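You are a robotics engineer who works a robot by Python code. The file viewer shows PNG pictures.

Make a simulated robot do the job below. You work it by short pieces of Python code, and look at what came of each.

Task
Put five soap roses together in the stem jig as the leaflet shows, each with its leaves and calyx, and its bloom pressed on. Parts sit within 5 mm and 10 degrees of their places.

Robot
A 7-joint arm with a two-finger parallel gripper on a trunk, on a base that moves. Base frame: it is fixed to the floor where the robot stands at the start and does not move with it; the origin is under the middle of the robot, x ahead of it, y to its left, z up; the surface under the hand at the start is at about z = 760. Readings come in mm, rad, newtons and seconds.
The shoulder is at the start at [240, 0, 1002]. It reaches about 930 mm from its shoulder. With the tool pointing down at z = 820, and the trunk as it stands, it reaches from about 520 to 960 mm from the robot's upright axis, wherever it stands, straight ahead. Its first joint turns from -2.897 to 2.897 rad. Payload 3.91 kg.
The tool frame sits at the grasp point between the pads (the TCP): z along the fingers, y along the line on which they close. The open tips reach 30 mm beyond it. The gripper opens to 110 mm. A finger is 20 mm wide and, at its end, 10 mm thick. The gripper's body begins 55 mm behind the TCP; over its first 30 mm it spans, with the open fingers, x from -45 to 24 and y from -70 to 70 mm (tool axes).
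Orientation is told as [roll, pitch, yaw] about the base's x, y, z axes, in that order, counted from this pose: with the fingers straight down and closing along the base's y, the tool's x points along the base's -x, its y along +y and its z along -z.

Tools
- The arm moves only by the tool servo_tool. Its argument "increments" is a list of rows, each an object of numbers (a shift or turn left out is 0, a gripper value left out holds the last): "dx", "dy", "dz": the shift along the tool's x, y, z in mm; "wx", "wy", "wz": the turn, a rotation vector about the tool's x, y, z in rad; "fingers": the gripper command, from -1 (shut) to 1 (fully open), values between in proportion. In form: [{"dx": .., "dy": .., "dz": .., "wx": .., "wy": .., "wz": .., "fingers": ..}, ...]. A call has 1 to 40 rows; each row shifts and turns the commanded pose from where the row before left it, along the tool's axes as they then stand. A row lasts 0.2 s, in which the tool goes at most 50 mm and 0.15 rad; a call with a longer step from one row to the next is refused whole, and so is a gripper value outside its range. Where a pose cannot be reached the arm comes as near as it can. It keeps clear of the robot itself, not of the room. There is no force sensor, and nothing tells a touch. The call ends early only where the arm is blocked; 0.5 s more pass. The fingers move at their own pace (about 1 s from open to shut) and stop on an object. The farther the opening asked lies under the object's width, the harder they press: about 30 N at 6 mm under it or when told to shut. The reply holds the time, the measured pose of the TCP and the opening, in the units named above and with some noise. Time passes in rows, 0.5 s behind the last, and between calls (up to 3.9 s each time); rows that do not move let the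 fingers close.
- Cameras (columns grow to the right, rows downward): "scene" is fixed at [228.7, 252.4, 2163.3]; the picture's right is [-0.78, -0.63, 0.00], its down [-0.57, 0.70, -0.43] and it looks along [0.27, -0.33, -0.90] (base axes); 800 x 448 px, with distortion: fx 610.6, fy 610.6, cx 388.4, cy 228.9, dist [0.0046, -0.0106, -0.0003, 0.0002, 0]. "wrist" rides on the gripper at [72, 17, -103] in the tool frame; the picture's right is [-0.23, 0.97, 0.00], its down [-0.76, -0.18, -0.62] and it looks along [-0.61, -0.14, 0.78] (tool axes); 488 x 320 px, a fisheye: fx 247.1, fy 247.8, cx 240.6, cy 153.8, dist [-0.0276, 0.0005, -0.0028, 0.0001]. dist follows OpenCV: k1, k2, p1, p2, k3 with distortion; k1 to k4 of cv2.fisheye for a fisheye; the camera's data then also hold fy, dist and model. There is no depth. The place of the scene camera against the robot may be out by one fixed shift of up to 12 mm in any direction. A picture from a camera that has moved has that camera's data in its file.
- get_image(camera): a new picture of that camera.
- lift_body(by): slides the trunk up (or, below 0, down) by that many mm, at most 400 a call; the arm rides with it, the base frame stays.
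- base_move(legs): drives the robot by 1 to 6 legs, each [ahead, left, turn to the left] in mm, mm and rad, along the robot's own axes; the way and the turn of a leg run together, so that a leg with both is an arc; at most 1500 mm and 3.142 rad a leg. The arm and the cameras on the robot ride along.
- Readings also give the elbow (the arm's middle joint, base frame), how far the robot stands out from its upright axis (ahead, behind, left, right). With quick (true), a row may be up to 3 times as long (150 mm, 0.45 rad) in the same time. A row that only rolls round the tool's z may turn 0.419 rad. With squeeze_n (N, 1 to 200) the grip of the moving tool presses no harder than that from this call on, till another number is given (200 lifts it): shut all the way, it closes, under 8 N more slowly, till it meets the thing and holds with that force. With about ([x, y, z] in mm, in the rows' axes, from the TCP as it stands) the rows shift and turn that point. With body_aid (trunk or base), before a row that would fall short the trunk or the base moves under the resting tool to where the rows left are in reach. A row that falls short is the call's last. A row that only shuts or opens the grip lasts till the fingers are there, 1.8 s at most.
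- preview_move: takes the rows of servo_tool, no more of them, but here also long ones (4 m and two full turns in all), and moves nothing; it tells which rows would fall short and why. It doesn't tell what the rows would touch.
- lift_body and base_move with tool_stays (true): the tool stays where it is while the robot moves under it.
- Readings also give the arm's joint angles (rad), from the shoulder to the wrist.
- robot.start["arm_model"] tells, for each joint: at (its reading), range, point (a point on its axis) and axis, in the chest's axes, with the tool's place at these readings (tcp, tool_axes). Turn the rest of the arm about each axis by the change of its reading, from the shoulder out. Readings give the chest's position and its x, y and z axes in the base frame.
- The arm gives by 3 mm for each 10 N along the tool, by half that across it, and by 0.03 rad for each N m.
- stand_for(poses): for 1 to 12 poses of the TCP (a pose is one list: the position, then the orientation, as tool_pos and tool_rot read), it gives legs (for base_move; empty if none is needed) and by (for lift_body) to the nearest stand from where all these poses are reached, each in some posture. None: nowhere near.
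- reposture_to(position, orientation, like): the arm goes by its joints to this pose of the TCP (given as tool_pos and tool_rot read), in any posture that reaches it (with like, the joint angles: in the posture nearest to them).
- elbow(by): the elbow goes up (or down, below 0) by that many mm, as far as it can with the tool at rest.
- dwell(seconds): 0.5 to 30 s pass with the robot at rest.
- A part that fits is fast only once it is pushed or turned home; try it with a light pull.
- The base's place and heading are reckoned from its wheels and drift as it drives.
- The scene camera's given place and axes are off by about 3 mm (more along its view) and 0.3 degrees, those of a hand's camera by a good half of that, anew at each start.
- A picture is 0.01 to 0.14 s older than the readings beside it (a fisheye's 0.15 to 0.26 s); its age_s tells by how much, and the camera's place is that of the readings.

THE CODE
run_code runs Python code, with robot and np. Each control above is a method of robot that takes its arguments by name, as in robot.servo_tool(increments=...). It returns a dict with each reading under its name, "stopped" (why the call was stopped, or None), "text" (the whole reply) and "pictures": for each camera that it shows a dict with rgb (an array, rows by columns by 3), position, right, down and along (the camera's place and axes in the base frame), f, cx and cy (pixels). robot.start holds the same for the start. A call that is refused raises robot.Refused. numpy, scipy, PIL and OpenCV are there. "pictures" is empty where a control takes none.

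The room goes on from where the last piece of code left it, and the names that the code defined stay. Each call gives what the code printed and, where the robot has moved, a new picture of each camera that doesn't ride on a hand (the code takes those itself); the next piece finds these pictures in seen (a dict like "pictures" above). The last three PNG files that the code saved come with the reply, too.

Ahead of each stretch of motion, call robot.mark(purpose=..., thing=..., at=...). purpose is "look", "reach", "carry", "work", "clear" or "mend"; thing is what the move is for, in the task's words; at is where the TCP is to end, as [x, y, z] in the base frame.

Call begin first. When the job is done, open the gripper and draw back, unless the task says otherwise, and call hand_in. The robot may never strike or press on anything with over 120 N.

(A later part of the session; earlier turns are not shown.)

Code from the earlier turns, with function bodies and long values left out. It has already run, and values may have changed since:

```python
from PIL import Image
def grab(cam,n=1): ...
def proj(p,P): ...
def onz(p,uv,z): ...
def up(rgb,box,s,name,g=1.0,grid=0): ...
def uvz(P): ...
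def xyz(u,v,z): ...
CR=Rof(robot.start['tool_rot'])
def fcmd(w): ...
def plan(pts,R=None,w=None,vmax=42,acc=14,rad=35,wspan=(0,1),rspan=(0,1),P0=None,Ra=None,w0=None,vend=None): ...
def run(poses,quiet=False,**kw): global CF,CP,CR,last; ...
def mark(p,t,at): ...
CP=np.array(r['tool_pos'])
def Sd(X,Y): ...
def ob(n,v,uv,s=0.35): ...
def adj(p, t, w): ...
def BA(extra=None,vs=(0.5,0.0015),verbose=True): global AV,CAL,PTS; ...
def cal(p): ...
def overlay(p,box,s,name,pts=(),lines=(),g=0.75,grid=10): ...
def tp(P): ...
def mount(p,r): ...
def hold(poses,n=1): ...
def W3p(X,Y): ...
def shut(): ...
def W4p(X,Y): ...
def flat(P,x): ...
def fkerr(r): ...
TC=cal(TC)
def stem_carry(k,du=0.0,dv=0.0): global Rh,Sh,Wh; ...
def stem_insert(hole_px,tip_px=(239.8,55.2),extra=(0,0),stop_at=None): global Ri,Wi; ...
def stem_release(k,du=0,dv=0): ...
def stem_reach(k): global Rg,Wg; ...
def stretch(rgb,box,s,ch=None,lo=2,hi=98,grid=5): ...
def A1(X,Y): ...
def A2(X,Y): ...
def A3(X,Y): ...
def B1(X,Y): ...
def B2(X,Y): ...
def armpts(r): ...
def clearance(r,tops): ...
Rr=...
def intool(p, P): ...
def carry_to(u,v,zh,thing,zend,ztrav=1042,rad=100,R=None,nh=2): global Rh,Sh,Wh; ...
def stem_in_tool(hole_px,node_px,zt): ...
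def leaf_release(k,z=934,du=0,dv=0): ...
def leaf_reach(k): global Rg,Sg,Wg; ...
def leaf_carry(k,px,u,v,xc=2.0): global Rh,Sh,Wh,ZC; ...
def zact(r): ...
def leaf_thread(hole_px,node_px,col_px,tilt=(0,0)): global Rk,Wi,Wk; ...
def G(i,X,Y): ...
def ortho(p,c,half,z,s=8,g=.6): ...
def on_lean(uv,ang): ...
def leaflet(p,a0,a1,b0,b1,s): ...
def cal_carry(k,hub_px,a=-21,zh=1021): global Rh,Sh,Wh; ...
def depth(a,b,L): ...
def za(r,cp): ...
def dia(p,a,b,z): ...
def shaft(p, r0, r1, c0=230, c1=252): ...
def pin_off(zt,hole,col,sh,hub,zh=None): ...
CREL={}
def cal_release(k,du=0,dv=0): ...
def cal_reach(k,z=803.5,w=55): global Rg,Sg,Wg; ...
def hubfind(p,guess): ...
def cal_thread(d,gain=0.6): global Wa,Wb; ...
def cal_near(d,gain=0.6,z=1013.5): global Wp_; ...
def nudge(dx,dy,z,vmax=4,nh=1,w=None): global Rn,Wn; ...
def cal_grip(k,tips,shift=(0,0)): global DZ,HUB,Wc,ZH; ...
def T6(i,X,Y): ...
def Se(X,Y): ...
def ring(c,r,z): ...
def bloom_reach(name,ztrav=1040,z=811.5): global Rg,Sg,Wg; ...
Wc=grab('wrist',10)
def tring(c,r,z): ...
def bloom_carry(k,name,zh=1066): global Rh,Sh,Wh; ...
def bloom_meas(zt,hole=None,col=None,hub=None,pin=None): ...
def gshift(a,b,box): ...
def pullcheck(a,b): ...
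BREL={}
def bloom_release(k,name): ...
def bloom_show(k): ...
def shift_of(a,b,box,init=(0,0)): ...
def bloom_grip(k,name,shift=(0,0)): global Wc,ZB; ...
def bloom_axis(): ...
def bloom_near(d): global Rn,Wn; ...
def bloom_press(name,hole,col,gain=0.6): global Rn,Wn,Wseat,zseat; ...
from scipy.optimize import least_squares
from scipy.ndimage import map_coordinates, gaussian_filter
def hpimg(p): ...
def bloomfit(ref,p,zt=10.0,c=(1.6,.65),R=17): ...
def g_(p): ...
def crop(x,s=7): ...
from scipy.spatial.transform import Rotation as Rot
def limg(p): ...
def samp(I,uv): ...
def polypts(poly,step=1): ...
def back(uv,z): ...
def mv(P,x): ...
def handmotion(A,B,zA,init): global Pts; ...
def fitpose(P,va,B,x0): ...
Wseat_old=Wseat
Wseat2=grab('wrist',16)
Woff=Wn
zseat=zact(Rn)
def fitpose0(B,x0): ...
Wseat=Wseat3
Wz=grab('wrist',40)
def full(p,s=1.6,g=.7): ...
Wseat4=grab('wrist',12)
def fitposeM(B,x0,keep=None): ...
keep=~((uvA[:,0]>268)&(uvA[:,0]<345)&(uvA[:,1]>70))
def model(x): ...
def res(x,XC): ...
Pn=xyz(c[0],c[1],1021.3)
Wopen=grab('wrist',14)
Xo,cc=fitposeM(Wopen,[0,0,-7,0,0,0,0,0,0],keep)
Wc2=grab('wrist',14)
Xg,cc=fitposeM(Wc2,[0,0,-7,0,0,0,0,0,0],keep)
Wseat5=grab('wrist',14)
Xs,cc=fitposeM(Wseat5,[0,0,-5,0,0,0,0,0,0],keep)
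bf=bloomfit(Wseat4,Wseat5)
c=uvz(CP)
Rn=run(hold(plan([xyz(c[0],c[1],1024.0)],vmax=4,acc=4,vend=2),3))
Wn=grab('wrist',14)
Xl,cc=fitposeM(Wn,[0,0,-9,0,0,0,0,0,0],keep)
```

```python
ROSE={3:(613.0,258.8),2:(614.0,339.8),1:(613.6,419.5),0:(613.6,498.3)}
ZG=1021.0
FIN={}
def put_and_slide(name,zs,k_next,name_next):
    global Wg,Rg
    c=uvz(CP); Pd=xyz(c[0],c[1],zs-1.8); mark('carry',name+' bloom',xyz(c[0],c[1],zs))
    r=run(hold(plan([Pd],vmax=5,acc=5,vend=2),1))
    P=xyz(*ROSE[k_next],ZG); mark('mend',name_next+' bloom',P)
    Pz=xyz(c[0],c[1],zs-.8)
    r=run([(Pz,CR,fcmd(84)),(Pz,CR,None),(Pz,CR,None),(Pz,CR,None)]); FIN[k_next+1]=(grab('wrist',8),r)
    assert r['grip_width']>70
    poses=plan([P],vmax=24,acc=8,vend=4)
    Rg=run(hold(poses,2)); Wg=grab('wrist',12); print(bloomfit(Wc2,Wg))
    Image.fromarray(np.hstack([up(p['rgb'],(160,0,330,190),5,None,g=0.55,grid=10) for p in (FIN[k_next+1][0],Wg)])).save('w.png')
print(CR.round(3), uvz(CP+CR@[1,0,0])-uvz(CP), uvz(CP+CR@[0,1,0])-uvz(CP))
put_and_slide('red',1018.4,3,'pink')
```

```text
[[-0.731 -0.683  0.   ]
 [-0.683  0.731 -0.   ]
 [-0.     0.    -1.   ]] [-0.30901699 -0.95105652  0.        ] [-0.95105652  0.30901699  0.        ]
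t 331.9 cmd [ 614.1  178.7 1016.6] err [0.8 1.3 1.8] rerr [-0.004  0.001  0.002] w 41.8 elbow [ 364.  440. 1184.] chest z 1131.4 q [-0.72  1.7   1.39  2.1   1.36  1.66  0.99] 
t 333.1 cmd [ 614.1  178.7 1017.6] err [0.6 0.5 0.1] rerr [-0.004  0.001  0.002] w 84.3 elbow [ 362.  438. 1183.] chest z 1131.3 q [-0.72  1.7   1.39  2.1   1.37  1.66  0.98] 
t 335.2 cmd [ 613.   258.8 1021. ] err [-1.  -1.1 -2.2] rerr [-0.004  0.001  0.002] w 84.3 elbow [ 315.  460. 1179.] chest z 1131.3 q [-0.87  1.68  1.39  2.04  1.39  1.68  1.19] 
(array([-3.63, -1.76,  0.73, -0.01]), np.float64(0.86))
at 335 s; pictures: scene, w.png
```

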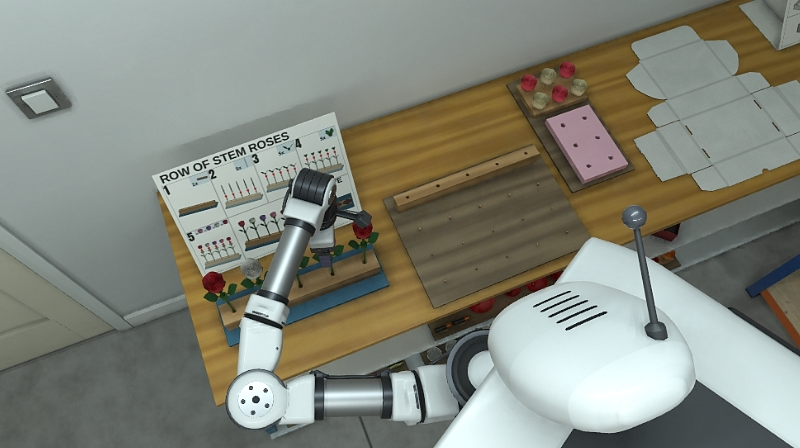

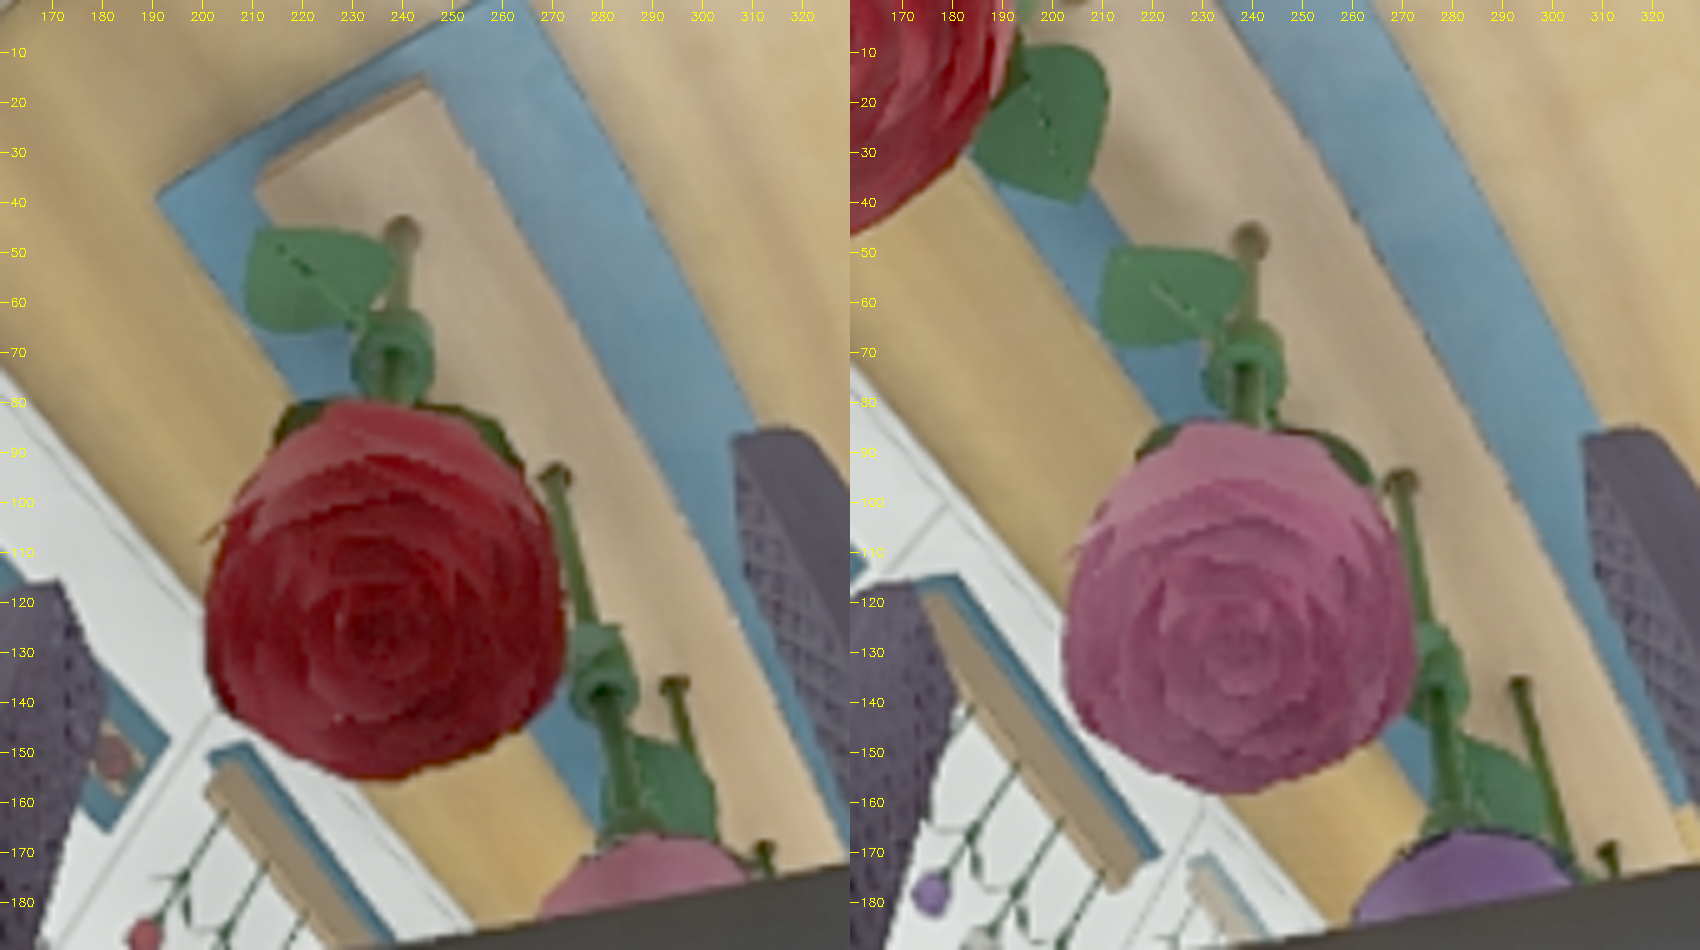

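```python
def chk(a,b):
    s,_=shift_of(Wc2,a,(215,100,265,147),init=tuple(proj(TC,np.r_[bloomfit(Wc2,a)[0][:3]]+[4.6,.6,15])-proj(TC,[4.6,.6,15])))
    o=int(round(s[1])) if np.isfinite(s[1]) else 3
    print('sepal L',gshift(a,b,(213,74+o,225,84+o)),'collar',gshift(a,b,(228,60+o*2//3,249,76+o*2//3)),'leaf',gshift(a,b,(206,52+o//2,222,68+o//2)),'bloom',shift_of(a,b,(215,100,265,147)),'| background',gshift(a,b,(205,150,240,178))[0],gshift(a,b,(238,38,247,51))[0])
def grip_high(name):
    global Wc,zg
    mark('work',name+' bloom',CP)
    r=run([(CP,CR,-1.0)],squeeze_n=22); assert 40<r['grip_width']<44; Wc=grab('wrist',12); zg=zact(r); print('z',round(zg,1))
def press_home():
    global Wseat,zseat,Rn
    c=uvz(CP); Rn=run(hold(plan([xyz(c[0],c[1],zg-10.5)],vmax=4,acc=4,vend=2.5),2)); zseat=zact(Rn); Wseat=grab('wrist',12); print('seat z',round(zseat,1)); chk(Wc,Wseat)
def light_pull(Wref,z0):
    global Wn,Rn
    c=uvz(CP); Rn=run(hold(plan([xyz(c[0],c[1],z0+6.5)],vmax=5,acc=5,vend=2.5),3)); Wn=grab('wrist',12); print('lifted',round(zact(Rn)-z0,1)); chk(Wref,Wn)
    Image.fromarray(np.hstack([up(p['rgb'],(195,30,300,180),7,None,g=0.6,grid=5) for p in (Wref,Wn)])).save('w.png')
grip_high('pink'); press_home(); light_pull(Wseat,zseat)
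```

```text
t 337.4 cmd [ 613.   258.8 1021. ] err [-1.1 -1.1 -1.8] rerr [-0.004  0.001  0.002] w 42.0 elbow [ 313.  462. 1177.] chest z 1131.3 q [-0.87  1.68  1.38  2.04  1.38  1.68  1.19] 
z 1019.4
t 339.0 cmd [ 613.   258.8 1009. ] err [-0.3  0.   7.8] rerr [ 0.003 -0.008  0.001] w 42.0 elbow [ 317.  459. 1176.] chest z 1131.4 q [-0.87  1.68  1.39  2.04  1.4   1.68  1.2 ] 
seat z 1016.9
sepal L (array([ 0.79, -0.44]), 0.99) collar (array([ 0.33, -0.88]), 0.96) leaf (array([ 0.63, -1.24]), 0.99) bloom (array([0.03, 1.22]), 0.93) | background [ 0.24 -0.38] [ 0.66 -2.33]
t 340.5 cmd [ 613.   258.8 1023.4] err [-0.   0.5 -0.5] rerr [0.004 0.001 0.001] w 41.9 elbow [ 316.  456. 1180.] chest z 1131.0 q [-0.86  1.69  1.38  2.04  1.38  1.69  1.19] 
lifted 5.7
sepal L (array([-0.15, -0.11]), 1.0) collar (array([-0.27, -0.18]), 0.98) leaf (array([-0.15, -0.15]), 1.0) bloom (array([-0.08,  0.27]), 0.94) | background [-0.   -0.52] [ 0.11 -0.47]
at 341 s; pictures: scene, w.png
```

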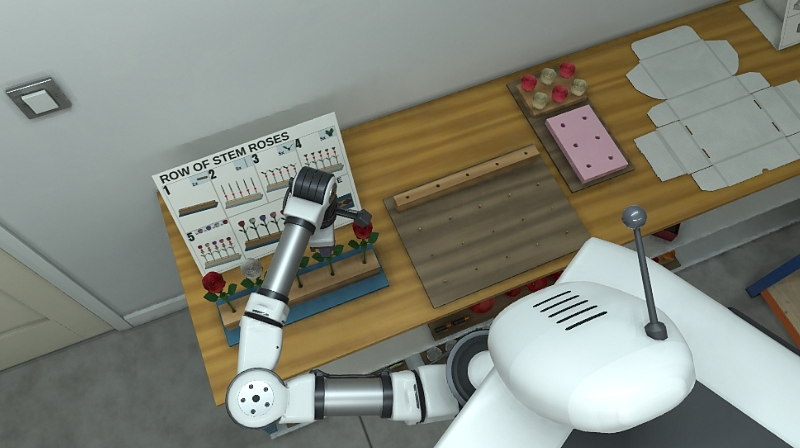

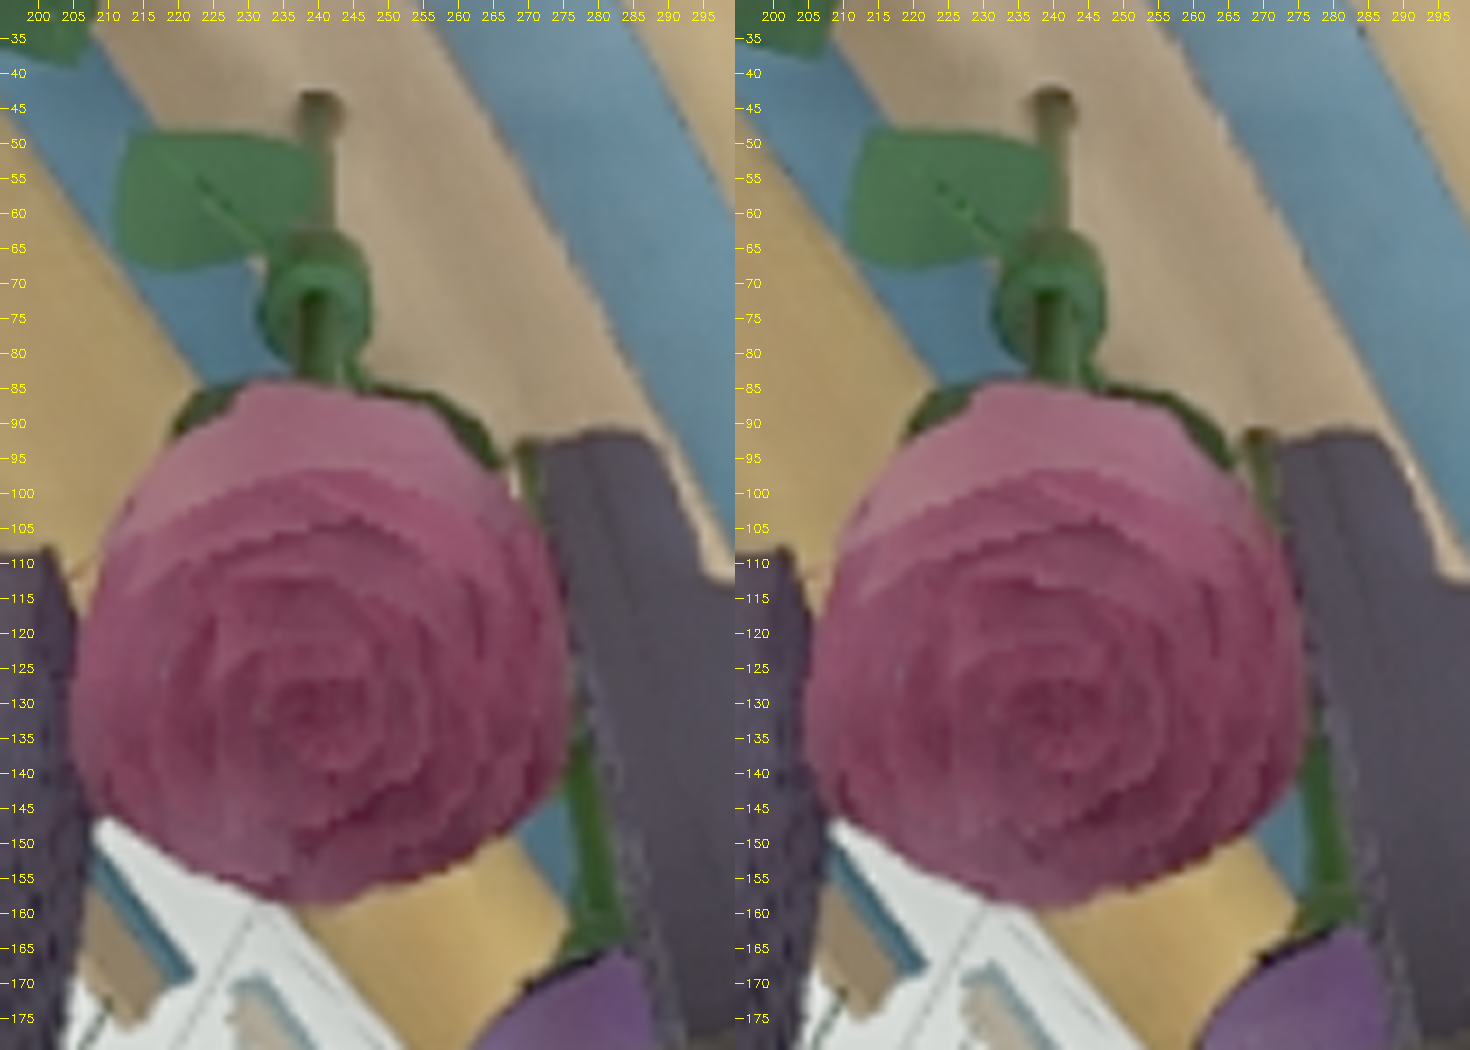

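```python
put_and_slide('pink',zseat+.4,2,'purple')
```

```text
t 341.5 cmd [ 613.   258.8 1015.5] err [-0.6 -0.7  1.5] rerr [ 0.004 -0.007  0.005] w 41.9 elbow [ 317.  460. 1172.] chest z 1131.2 q [-0.86  1.67  1.38  2.05  1.4   1.69  1.18] 
t 342.4 cmd [ 613.   258.8 1016.5] err [-0.5 -0.7  0.6] rerr [ 0.004 -0.006  0.003] w 84.1 elbow [ 319.  461. 1174.] chest z 1131.0 q [-0.86  1.66  1.39  2.05  1.4   1.69  1.19] 
t 344.5 cmd [ 614.   339.8 1021. ] err [-1.8  0.4 -0.4] rerr [ 0.003 -0.005  0.003] w 84.1 elbow [ 280.  469. 1170.] chest z 1131.0 q [-0.97  1.66  1.38  1.92  1.43  1.71  1.41] 
(array([-0.09, -5.45,  2.8 ,  0.01]), np.float64(0.78))
at 345 s; pictures: scene, w.png
```

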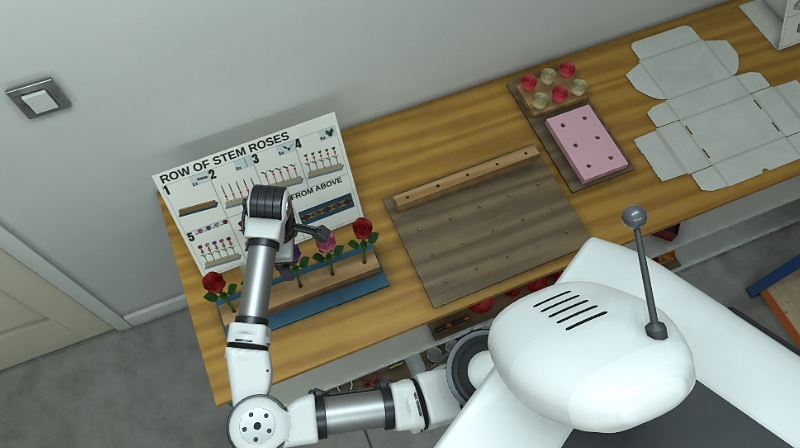

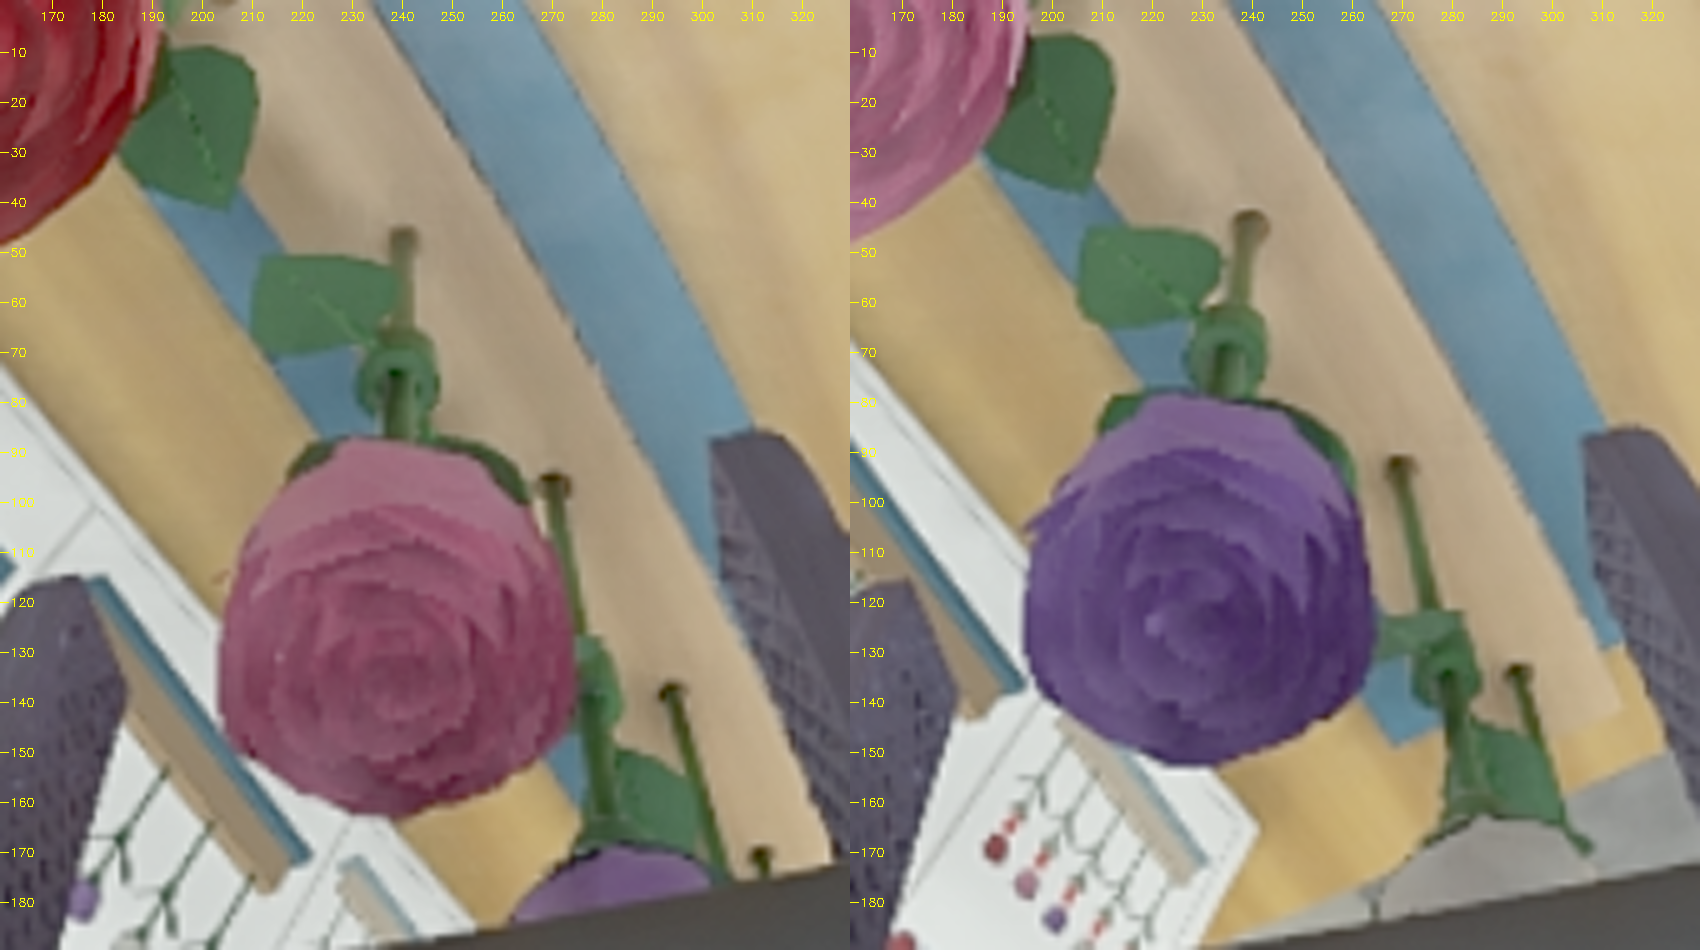

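```python
grip_high('purple'); light_pull(Wc,zg); print(bloomfit(Wc2,Wc),bloomfit(Wc2,Wn))
```

```text
t 347.3 cmd [ 614.   339.8 1021. ] err [-1.8  0.4 -0.3] rerr [ 0.003 -0.005  0.003] w 41.4 elbow [ 280.  469. 1170.] chest z 1131.0 q [-0.97  1.66  1.38  1.92  1.43  1.71  1.41] 
z 1020.4
t 348.6 cmd [ 614.   339.8 1026.9] err [-2.1 -0.2  0.7] rerr [ 0.    -0.005  0.002] w 41.4 elbow [ 280.  468. 1170.] chest z 1131.0 q [-0.97  1.66  1.37  1.92  1.42  1.72  1.42] 
lifted 6.3
sepal L (array([ 0.06, -0.2 ]), 0.99) collar (array([-0.1 , -0.12]), 0.99) leaf (array([ 0.  , -0.12]), 1.0) bloom (array([ 0.01, -0.13]), 0.98) | background [ 0.19 -1.21] [ 0.26 -0.86]
(array([ 1.54,  0.12,  1.66, -0.01]), np.float64(0.91)) (array([ 1.41,  0.14,  1.85, -0.01]), np.float64(0.9))
at 349 s; pictures: scene, w.png
```

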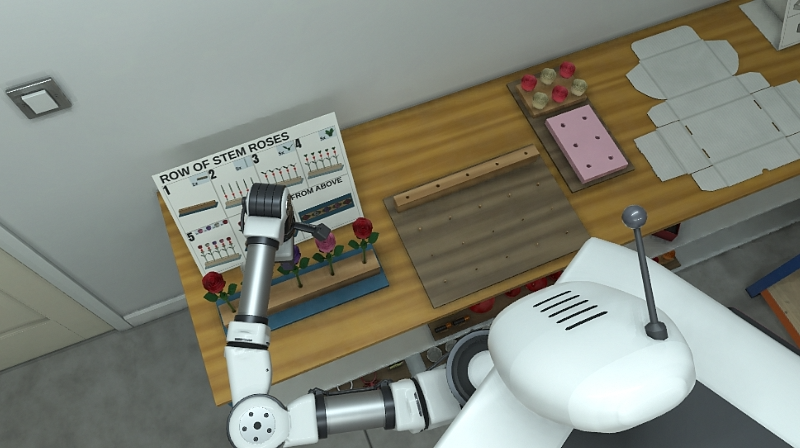

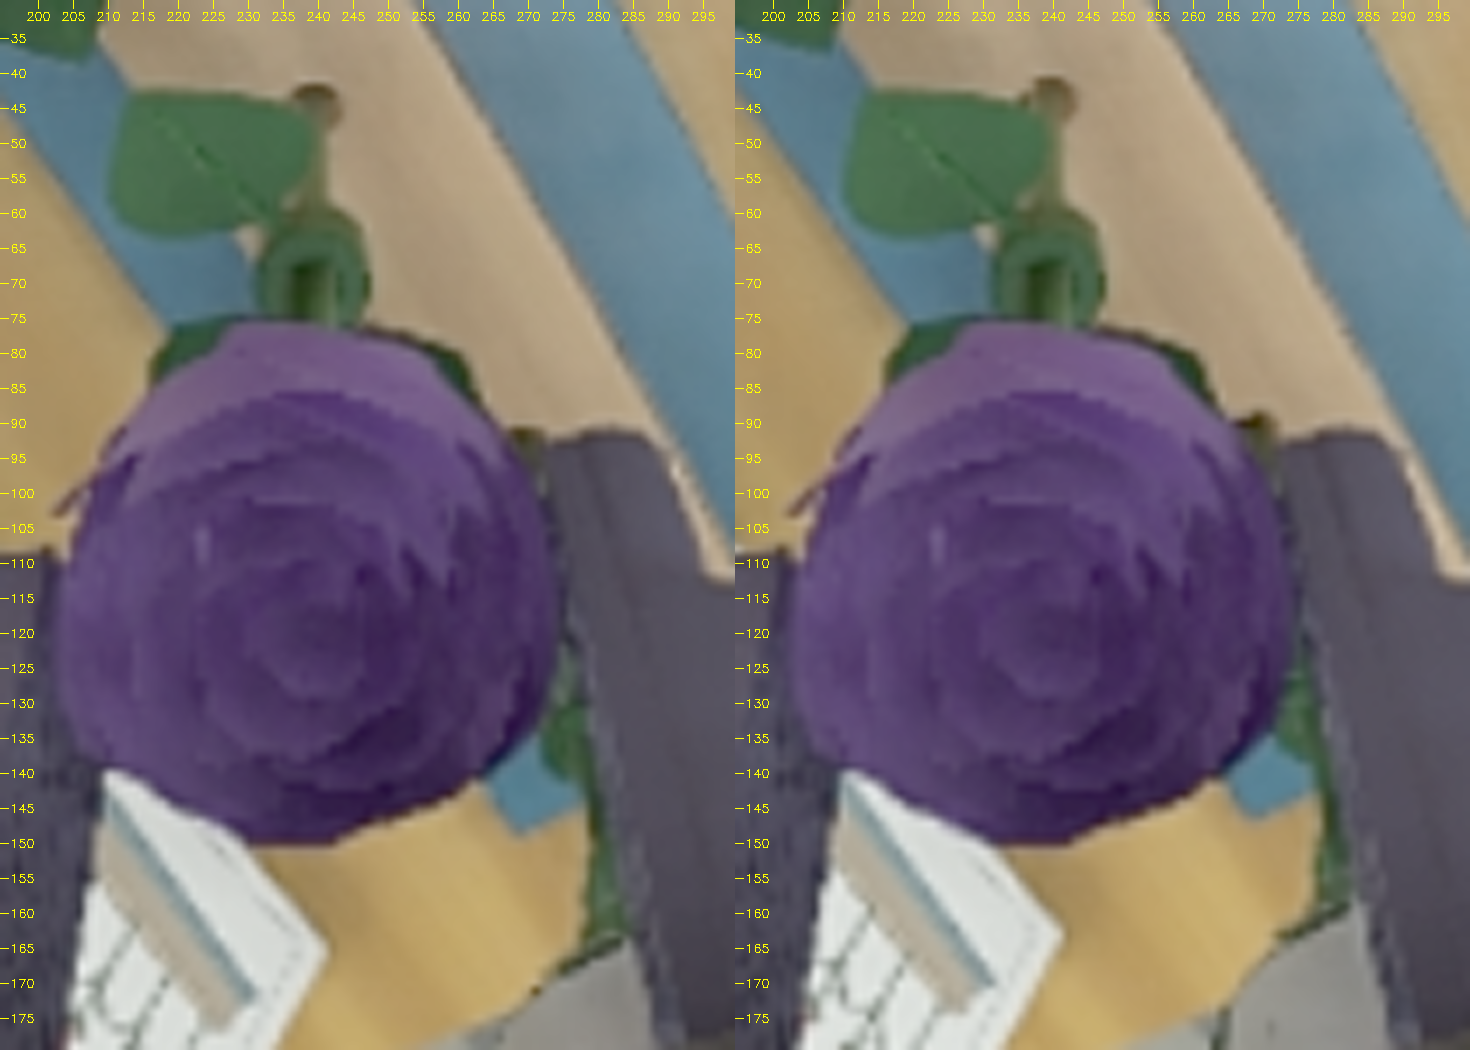

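```python
def lean(p,hole,ref=None):
    x,cc=bloomfit(Wc2,p); top=np.array([4.65+x[0],0.63+x[1],15.3+x[2]])
    zt=p['position'][2]-103
    zh=top[2]+ (1020.0-15.3-812)+0.0     # hole lies a fixed way below the bloom's top when the rose is down
    H=onz(TC,hole,zh)
    Rw=np.c_[p['right'],p['down'],p['along']]@np.linalg.inv(np.c_[TC['right'],TC['down'],TC['along']])
    vt=CR.T@(Rw@(top-H))
    return (top-H)[:2].round(1), vt[:2].round(1), cc
print('purple at arrival',lean(Wg,(239.5,44.7)))
print('purple gripped',lean(Wc,(239.6,44.8)))
print('pink released',lean(FIN[3][0],(240.2,47.8)))
print('red2 released',lean(FIN[4][0],(240,46.2)))
print('red2 first release',lean(Wopen,(239.7,45.3)))
for k,h in ((0,(240.2,47.3)),(1,(239.8,47.6)),(2,(239.2,47.3)),(3,(240.8,48.7))): print('BREL',k,lean(BREL[k][0],h))
```

```text
purple at arrival (array([ 1. , -5.1]), array([ 1.6, -4.4]), np.float64(0.78))
purple gripped (array([2.6, 0.3]), array([3.2, 1. ]), np.float64(0.91))
pink released (array([-4.3,  3.3]), array([-3.4,  4. ]), np.float64(0.51))
red2 released (array([ 2.6, -1.3]), array([ 2.6, -1.4]), np.float64(0.91))
red2 first release (array([ 1.2, -2.1]), array([ 1.3, -2.1]), np.float64(0.93))
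BREL 0 (array([-9.5, -8.8]), array([-8.8, -8.7]), np.float64(0.28))
BREL 1 (array([-0.7,  3.4]), array([0.1, 3.4]), np.float64(0.17))
BREL 2 (array([ 0.7, -1.3]), array([ 1. , -1.2]), np.float64(0.82))
BREL 3 (array([-0.3, -4.3]), array([ 0.5, -3.8]), np.float64(0.24))
at 349 s; pictures: none, as the robot has not moved
```

```python
def bloomfit(ref,p,zt=10.0,c=(1.6,.65),R=17):
    if ref is Wc2: zt,c=15.3,(4.0,.63)
    g=np.mgrid[-R:R+.1:.6,-R:R+.1:.6].reshape(2,-1).T; g=g[np.hypot(*g.T)<R]
    P=np.c_[g+c,np.full(len(g),zt)]
    a=map_coordinates(hpimg(ref),proj(TC,P)[:,::-1].T,order=1); a=(a-a.mean())/a.std(); I=hpimg(p)
    def res(x):
        cs,sn=np.cos(x[3]),np.sin(x[3]); Q=np.c_[g@np.array([[cs,sn],[-sn,cs]])+c+x[:2],np.full(len(g),zt+x[2])]
        b=map_coordinates(I,proj(TC,Q)[:,::-1].T,order=1); b=(b-b.mean())/b.std(); return a-b
    cand=sorted((np.sum(res(np.array([dx,dy,dz,0.]))**2),dx,dy,dz) for dx in np.arange(-11,8,1.) for dy in np.arange(-8,8.1,1.) for dz in (-6,0,4))[:4]
    best=min((least_squares(res,[dx,dy,dz,0],x_scale=[1,1,1,.05],jac='3-point') for _,dx,dy,dz in cand),key=lambda r:r.cost)
    return best.x.round(2), round(1-best.cost/len(g),2)
print('purple at arrival',lean(Wg,(239.5,44.7)))
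print('purple gripped',lean(Wc,(239.6,44.8)))
print('pink released',lean(FIN[3][0],(240.2,47.8)))
print('red2 released',lean(FIN[4][0],(240,46.2)))
print('red2 seat5',lean(Wseat5,(240.2,45.8)))
print('red2 first release',lean(Wopen,(239.7,45.3)))
for k,h in ((0,(240.2,47.3)),(1,(239.8,47.6)),(2,(239.2,47.3)),(3,(240.8,48.7))): print('BREL',k,lean(BREL[k][0],h))
# bare stems (calyx on) as a plumb line
for k,(h,hub) in {2:((239,49.8),(238.8,114.3)),3:((240,49.2),(239.7,114.5)),4:((238.6,50.5),(236.3,115.8))}.items():
    p=CREL[k][0]; zt=CREL[k][1]['tool_pos'][2]; d=onz(TC,hub,zt-967.5)-onz(TC,h,zt-812)
    Rw=np.c_[p['right'],p['down'],p['along']]@np.linalg.inv(np.c_[TC['right'],TC['down'],TC['along']]); print('bare',k,d[:2].round(1),(CR.T@(Rw@d))[:2].round(1))
```

```text
purple at arrival (array([ 1.5, -5.2]), array([ 2.1, -4.4]), np.float64(0.65))
purple gripped (array([2.7, 0.3]), array([3.4, 1. ]), np.float64(0.74))
pink released (array([-0.8, -1.1]), array([ 0.1, -0.3]), np.float64(0.83))
red2 released (array([ 2.7, -1.3]), array([ 2.7, -1.4]), np.float64(0.83))
red2 seat5 (array([ 2.2, -0.3]), array([2.4, 0.7]), np.float64(0.98))
red2 first release (array([ 1.3, -2.2]), array([ 1.5, -2.2]), np.float64(0.83))
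BREL 0 (array([-0.8,  1.2]), array([-0.1,  1.3]), np.float64(0.79))
BREL 1 (array([-1.4, -0. ]), array([-0.6, -0. ]), np.float64(0.78))
BREL 2 (array([ 1.5, -1.5]), array([ 1.8, -1.4]), np.float64(0.65))
BREL 3 (array([-1.5, -1.3]), array([-0.7, -0.9]), np.float64(0.84))
bare 2 [-2.   0.3] [-1.7  0.5]
bare 3 [-2.5 -0.5] [-2.3 -0. ]
bare 4 [-1.9 -0.8] [-1.7 -0.2]
at 349 s; pictures: none, as the robot has not moved
```

```python
def lean(p,hole,dz=0):
    x,cc=bloomfit(Wc2,p); top=np.array([4.65+x[0],0.63+x[1],15.3+x[2]])
    H=onz(TC,hole,top[2]+192.7+dz)
    Rw=np.c_[p['right'],p['down'],p['along']]@np.linalg.inv(np.c_[TC['right'],TC['down'],TC['along']])
    return (top-H)[:2].round(1), (CR.T@(Rw@(top-H)))[:2].round(1), cc, top.round(1)
print('off',lean(Woff,(239.3,43.9),17)); print('lift3',lean(Wz,(239.1,46.0),4.6)); print('seat1',lean(Wseat_old,(240,46.8),.9)); print('seat2',lean(Wseat2,(241.1,48.3),.9))
print('now',lean(Wn,(239.8,43.8),5))
Snow=grab('scene',16); up(Snow['rgb'],(195,205,395,330),8,'s.png',g=.8,grid=10);
```

```text
off (array([-0.3,  0.9]), array([-0.2,  0.8]), np.float64(0.84), array([ 2.3,  0.6, 10. ]))
lift3 (array([-0.4,  1.1]), array([-0.5,  1.1]), np.float64(0.85), array([2.4, 0.6, 9.9]))
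seat1 (array([ 0., -0.]), array([0.1, 1.3]), np.float64(0.84), array([ 2.3,  0.6, 10.1]))
seat2 (array([ 2.3, -0.9]), array([2.6, 0.8]), np.float64(0.84), array([ 2.3,  0.6, 10. ]))
now (array([2.6, 0. ]), array([3.3, 0.9]), np.float64(0.74), array([ 6.5,  0.8, 16.7]))
at 349 s; pictures: s.png
```

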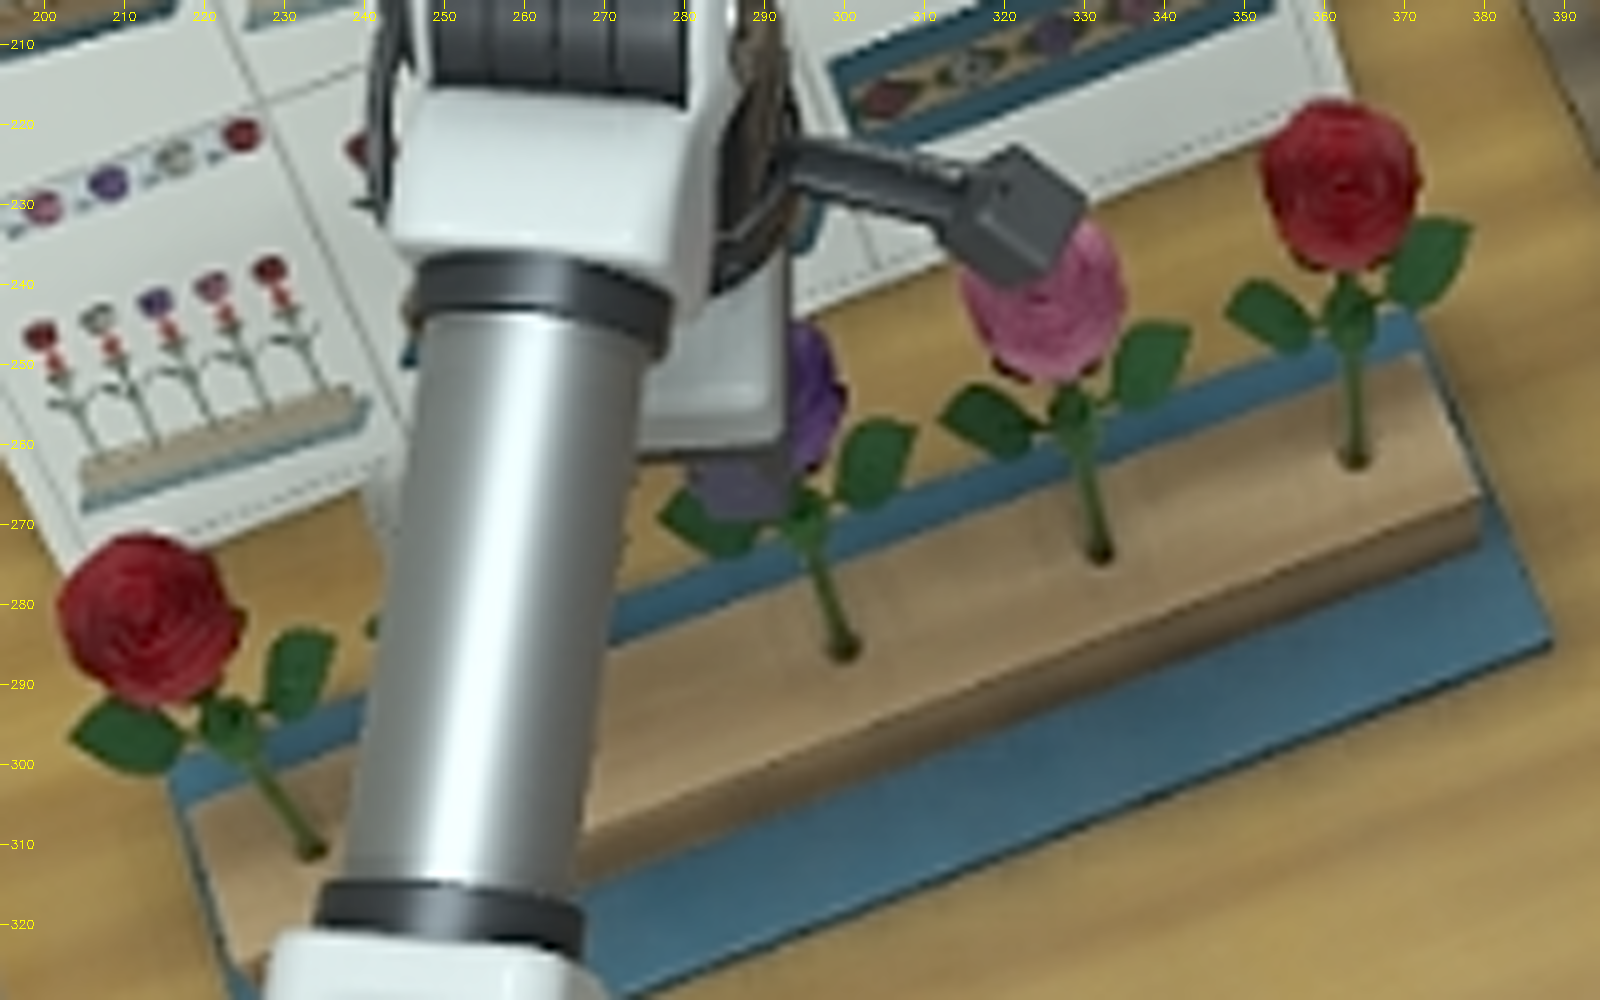

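```python
def put_gently(name,zs,d=(0,0),w=(0,0)):
    global Wr,Rr
    R_=CR@Rot.from_rotvec([w[0],w[1],0]).as_matrix(); P=CP+CR@np.r_[d,0]; P[2]=zs-1.3
    mark('carry',name+' bloom',P)
    M=P.copy(); M[2]=zs+3.5
    run([(M,R_,None)]+hold(plan([P],vmax=3,acc=3,vend=1.5,P0=M,Ra=R_),1)); Wd=grab('wrist',8)
    mark('clear',name+' bloom',P)
    Rr=run([(CP,CR,fcmd(48))]+[(CP,CR,None)]*2+[(CP,CR,fcmd(84))]+[(CP,CR,None)]*3); Wr=grab('wrist',12)
    Image.fromarray(np.hstack([up(p['rgb'],(190,30,300,180),7,None,g=0.6,grid=5) for p in (Wd,Wr)])).save('w.png')
    return Wd
RB0=CR.copy()
Wd=put_gently('purple',zg,d=(-2.0,0),w=(0,0.011)); print(bloomfit(Wc2,Wd),bloomfit(Wc2,Wr))
```

```text
t 349.7 cmd [ 614.6  341.7 1019.1] err [-1.   0.3  1.9] rerr [ 0.003 -0.002  0.001] w 41.4 elbow [ 281.  468. 1166.] chest z 1131.2 q [-0.96  1.65  1.39  1.91  1.42  1.72  1.42] 
t 352.3 cmd [ 614.6  341.7 1019.1] err [-0.1  0.4 -1.5] rerr [ 0.003 -0.002  0.001] w 83.5 elbow [ 280.  470. 1167.] chest z 1131.0 q [-0.96  1.65  1.39  1.91  1.43  1.71  1.42] 
(array([ 1.77,  0.11,  1.51, -0.02]), np.float64(0.74)) (array([-2.04,  2.47, -1.48, -0.03]), np.float64(0.72))
at 352 s; pictures: scene, w.png
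```

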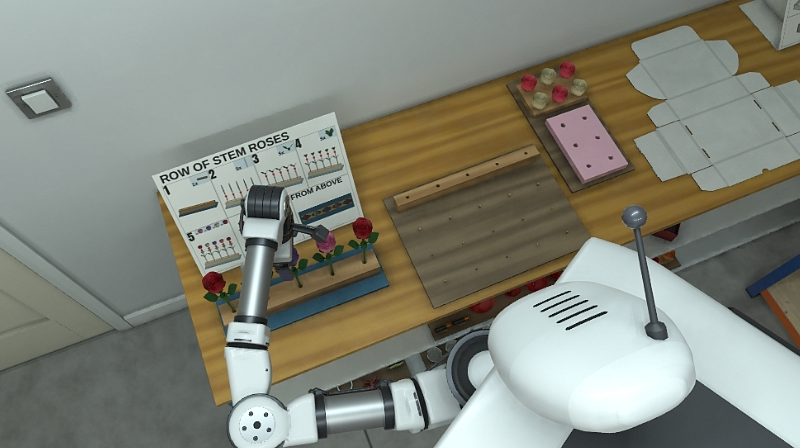

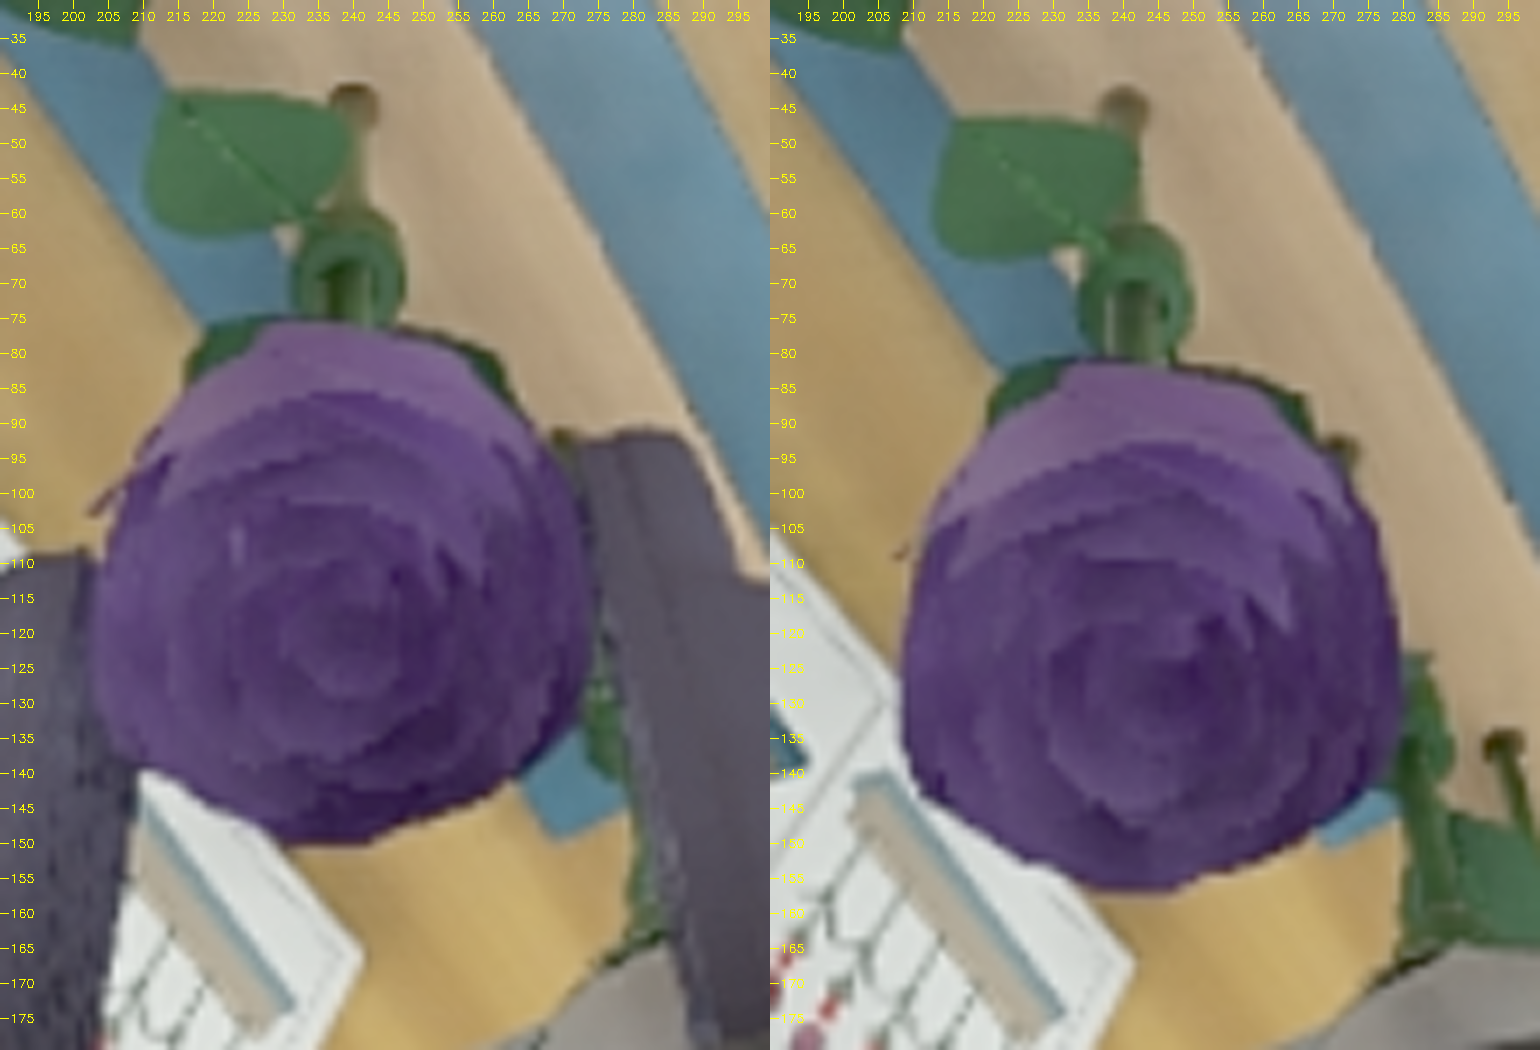

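```python
print('down',lean(Wd,(240,44.7))); print('free',lean(Wr,(240,45.1)))
print(uvz(CP+CR@[0,0,100])-uvz(CP))
```

```text
down (array([ 2.8, -0.2]), array([ 3.5, -0.1]), np.float64(0.74), array([ 6.4,  0.7, 16.8]))
free (array([-1.2,  2.1]), array([-0.5,  2.6]), np.float64(0.72), array([ 2.6,  3.1, 13.8]))
[ -0.33991184  -1.04614107 -99.99395006]
at 352 s; pictures: none, as the robot has not moved
```

```python
def lean(p,hole,dz=0):
    x,cc=bloomfit(Wc2,p); top=np.array([4.65+x[0],0.63+x[1],15.3+x[2]])
    H=onz(TC,hole,top[2]+192.7+dz)
    Rw=np.c_[p['right'],p['down'],p['along']]@np.linalg.inv(np.c_[TC['right'],TC['down'],TC['along']])
    return 'lean',((RB0.T@(Rw@(top-H)))[:2]-[-.3,.8]).round(1), cc, 'top',top.round(1)
def slide(k,name):
    global Wg,Rg
    P=xyz(*ROSE[k],ZG); mark('mend',name+' bloom',P)
    Rg=run(hold(plan([P],R=RB0,vmax=24,acc=8,vend=4),2)); Wg=grab('wrist',12); print(bloomfit(Wc2,Wg))
    up(Wg['rgb'],(160,0,330,190),6,'w.png',g=0.55,grid=10)
FIN[2]=(Wr,Rr); slide(1,'white')
```

```text
t 354.4 cmd [ 613.6  419.5 1021. ] err [ 0.6  1.4 -0.4] rerr [-0.002 -0.003  0.001] w 83.5 elbow [ 260.  472. 1166.] chest z 1131.0 q [-1.02  1.65  1.4   1.76  1.46  1.72  1.64] 
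(array([-1.66, -0.73,  1.3 , -0.01]), np.float64(0.78))
at 354 s; pictures: scene, w.png
```

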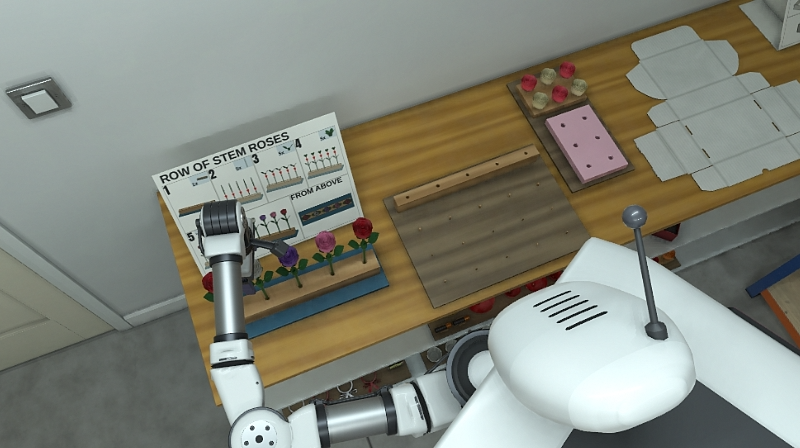

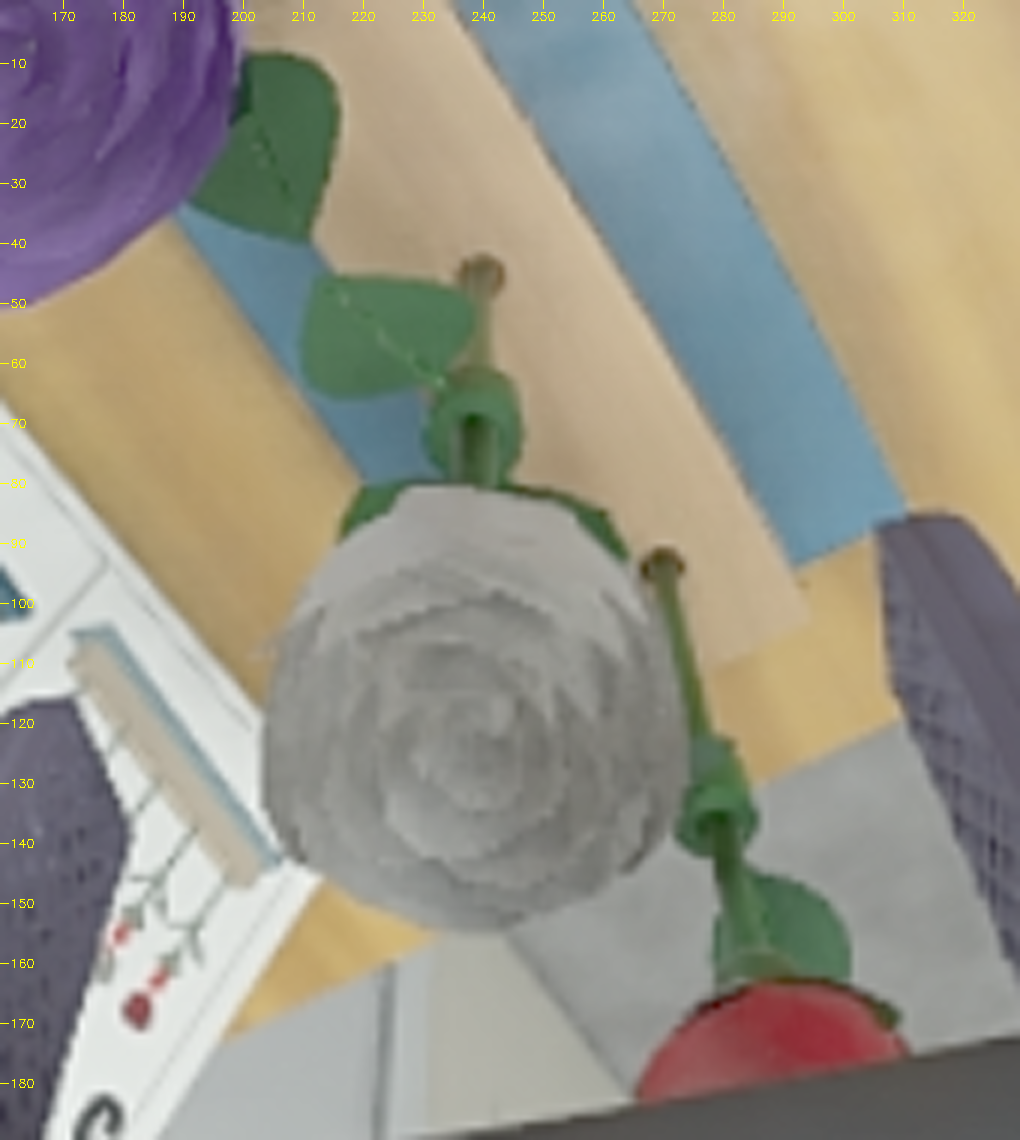

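```python
print(lean(Wg,(239.6,45.3)))
grip_high('white'); light_pull(Wc,zg); print(lean(Wc,(239.6,45.3)))
```

```text
('lean', array([ 0. , -0.6]), np.float64(0.78), 'top', array([ 3. , -0.1, 16.6]))
t 357.5 cmd [ 613.6  419.5 1021. ] err [ 0.4  0.8 -0.4] rerr [-0.002 -0.003  0.001] w 42.1 elbow [ 260.  472. 1166.] chest z 1131.0 q [-1.02  1.65  1.4   1.76  1.46  1.72  1.64] 
z 1020.0
t 358.8 cmd [ 613.6  419.5 1026.5] err [ 1.1  0.2 -1.2] rerr [-0.001 -0.001  0.001] w 42.1 elbow [ 264.  471. 1166.] chest z 1131.0 q [-1.02  1.66  1.39  1.75  1.45  1.73  1.64] 
lifted 4.6
sepal L (array([ 0.13, -0.4 ]), 1.0) collar (array([-0.  , -0.14]), 0.99) leaf (array([-0.1 , -0.03]), 0.99) bloom (array([-0.02,  0.01]), 0.99) | background [ 0.21 -0.27] [-0.01 -0.64]
('lean', array([0.2, 0.1]), np.float64(0.79), 'top', array([ 3.1,  0.6, 16.9]))
at 359 s; pictures: scene, w.png
```

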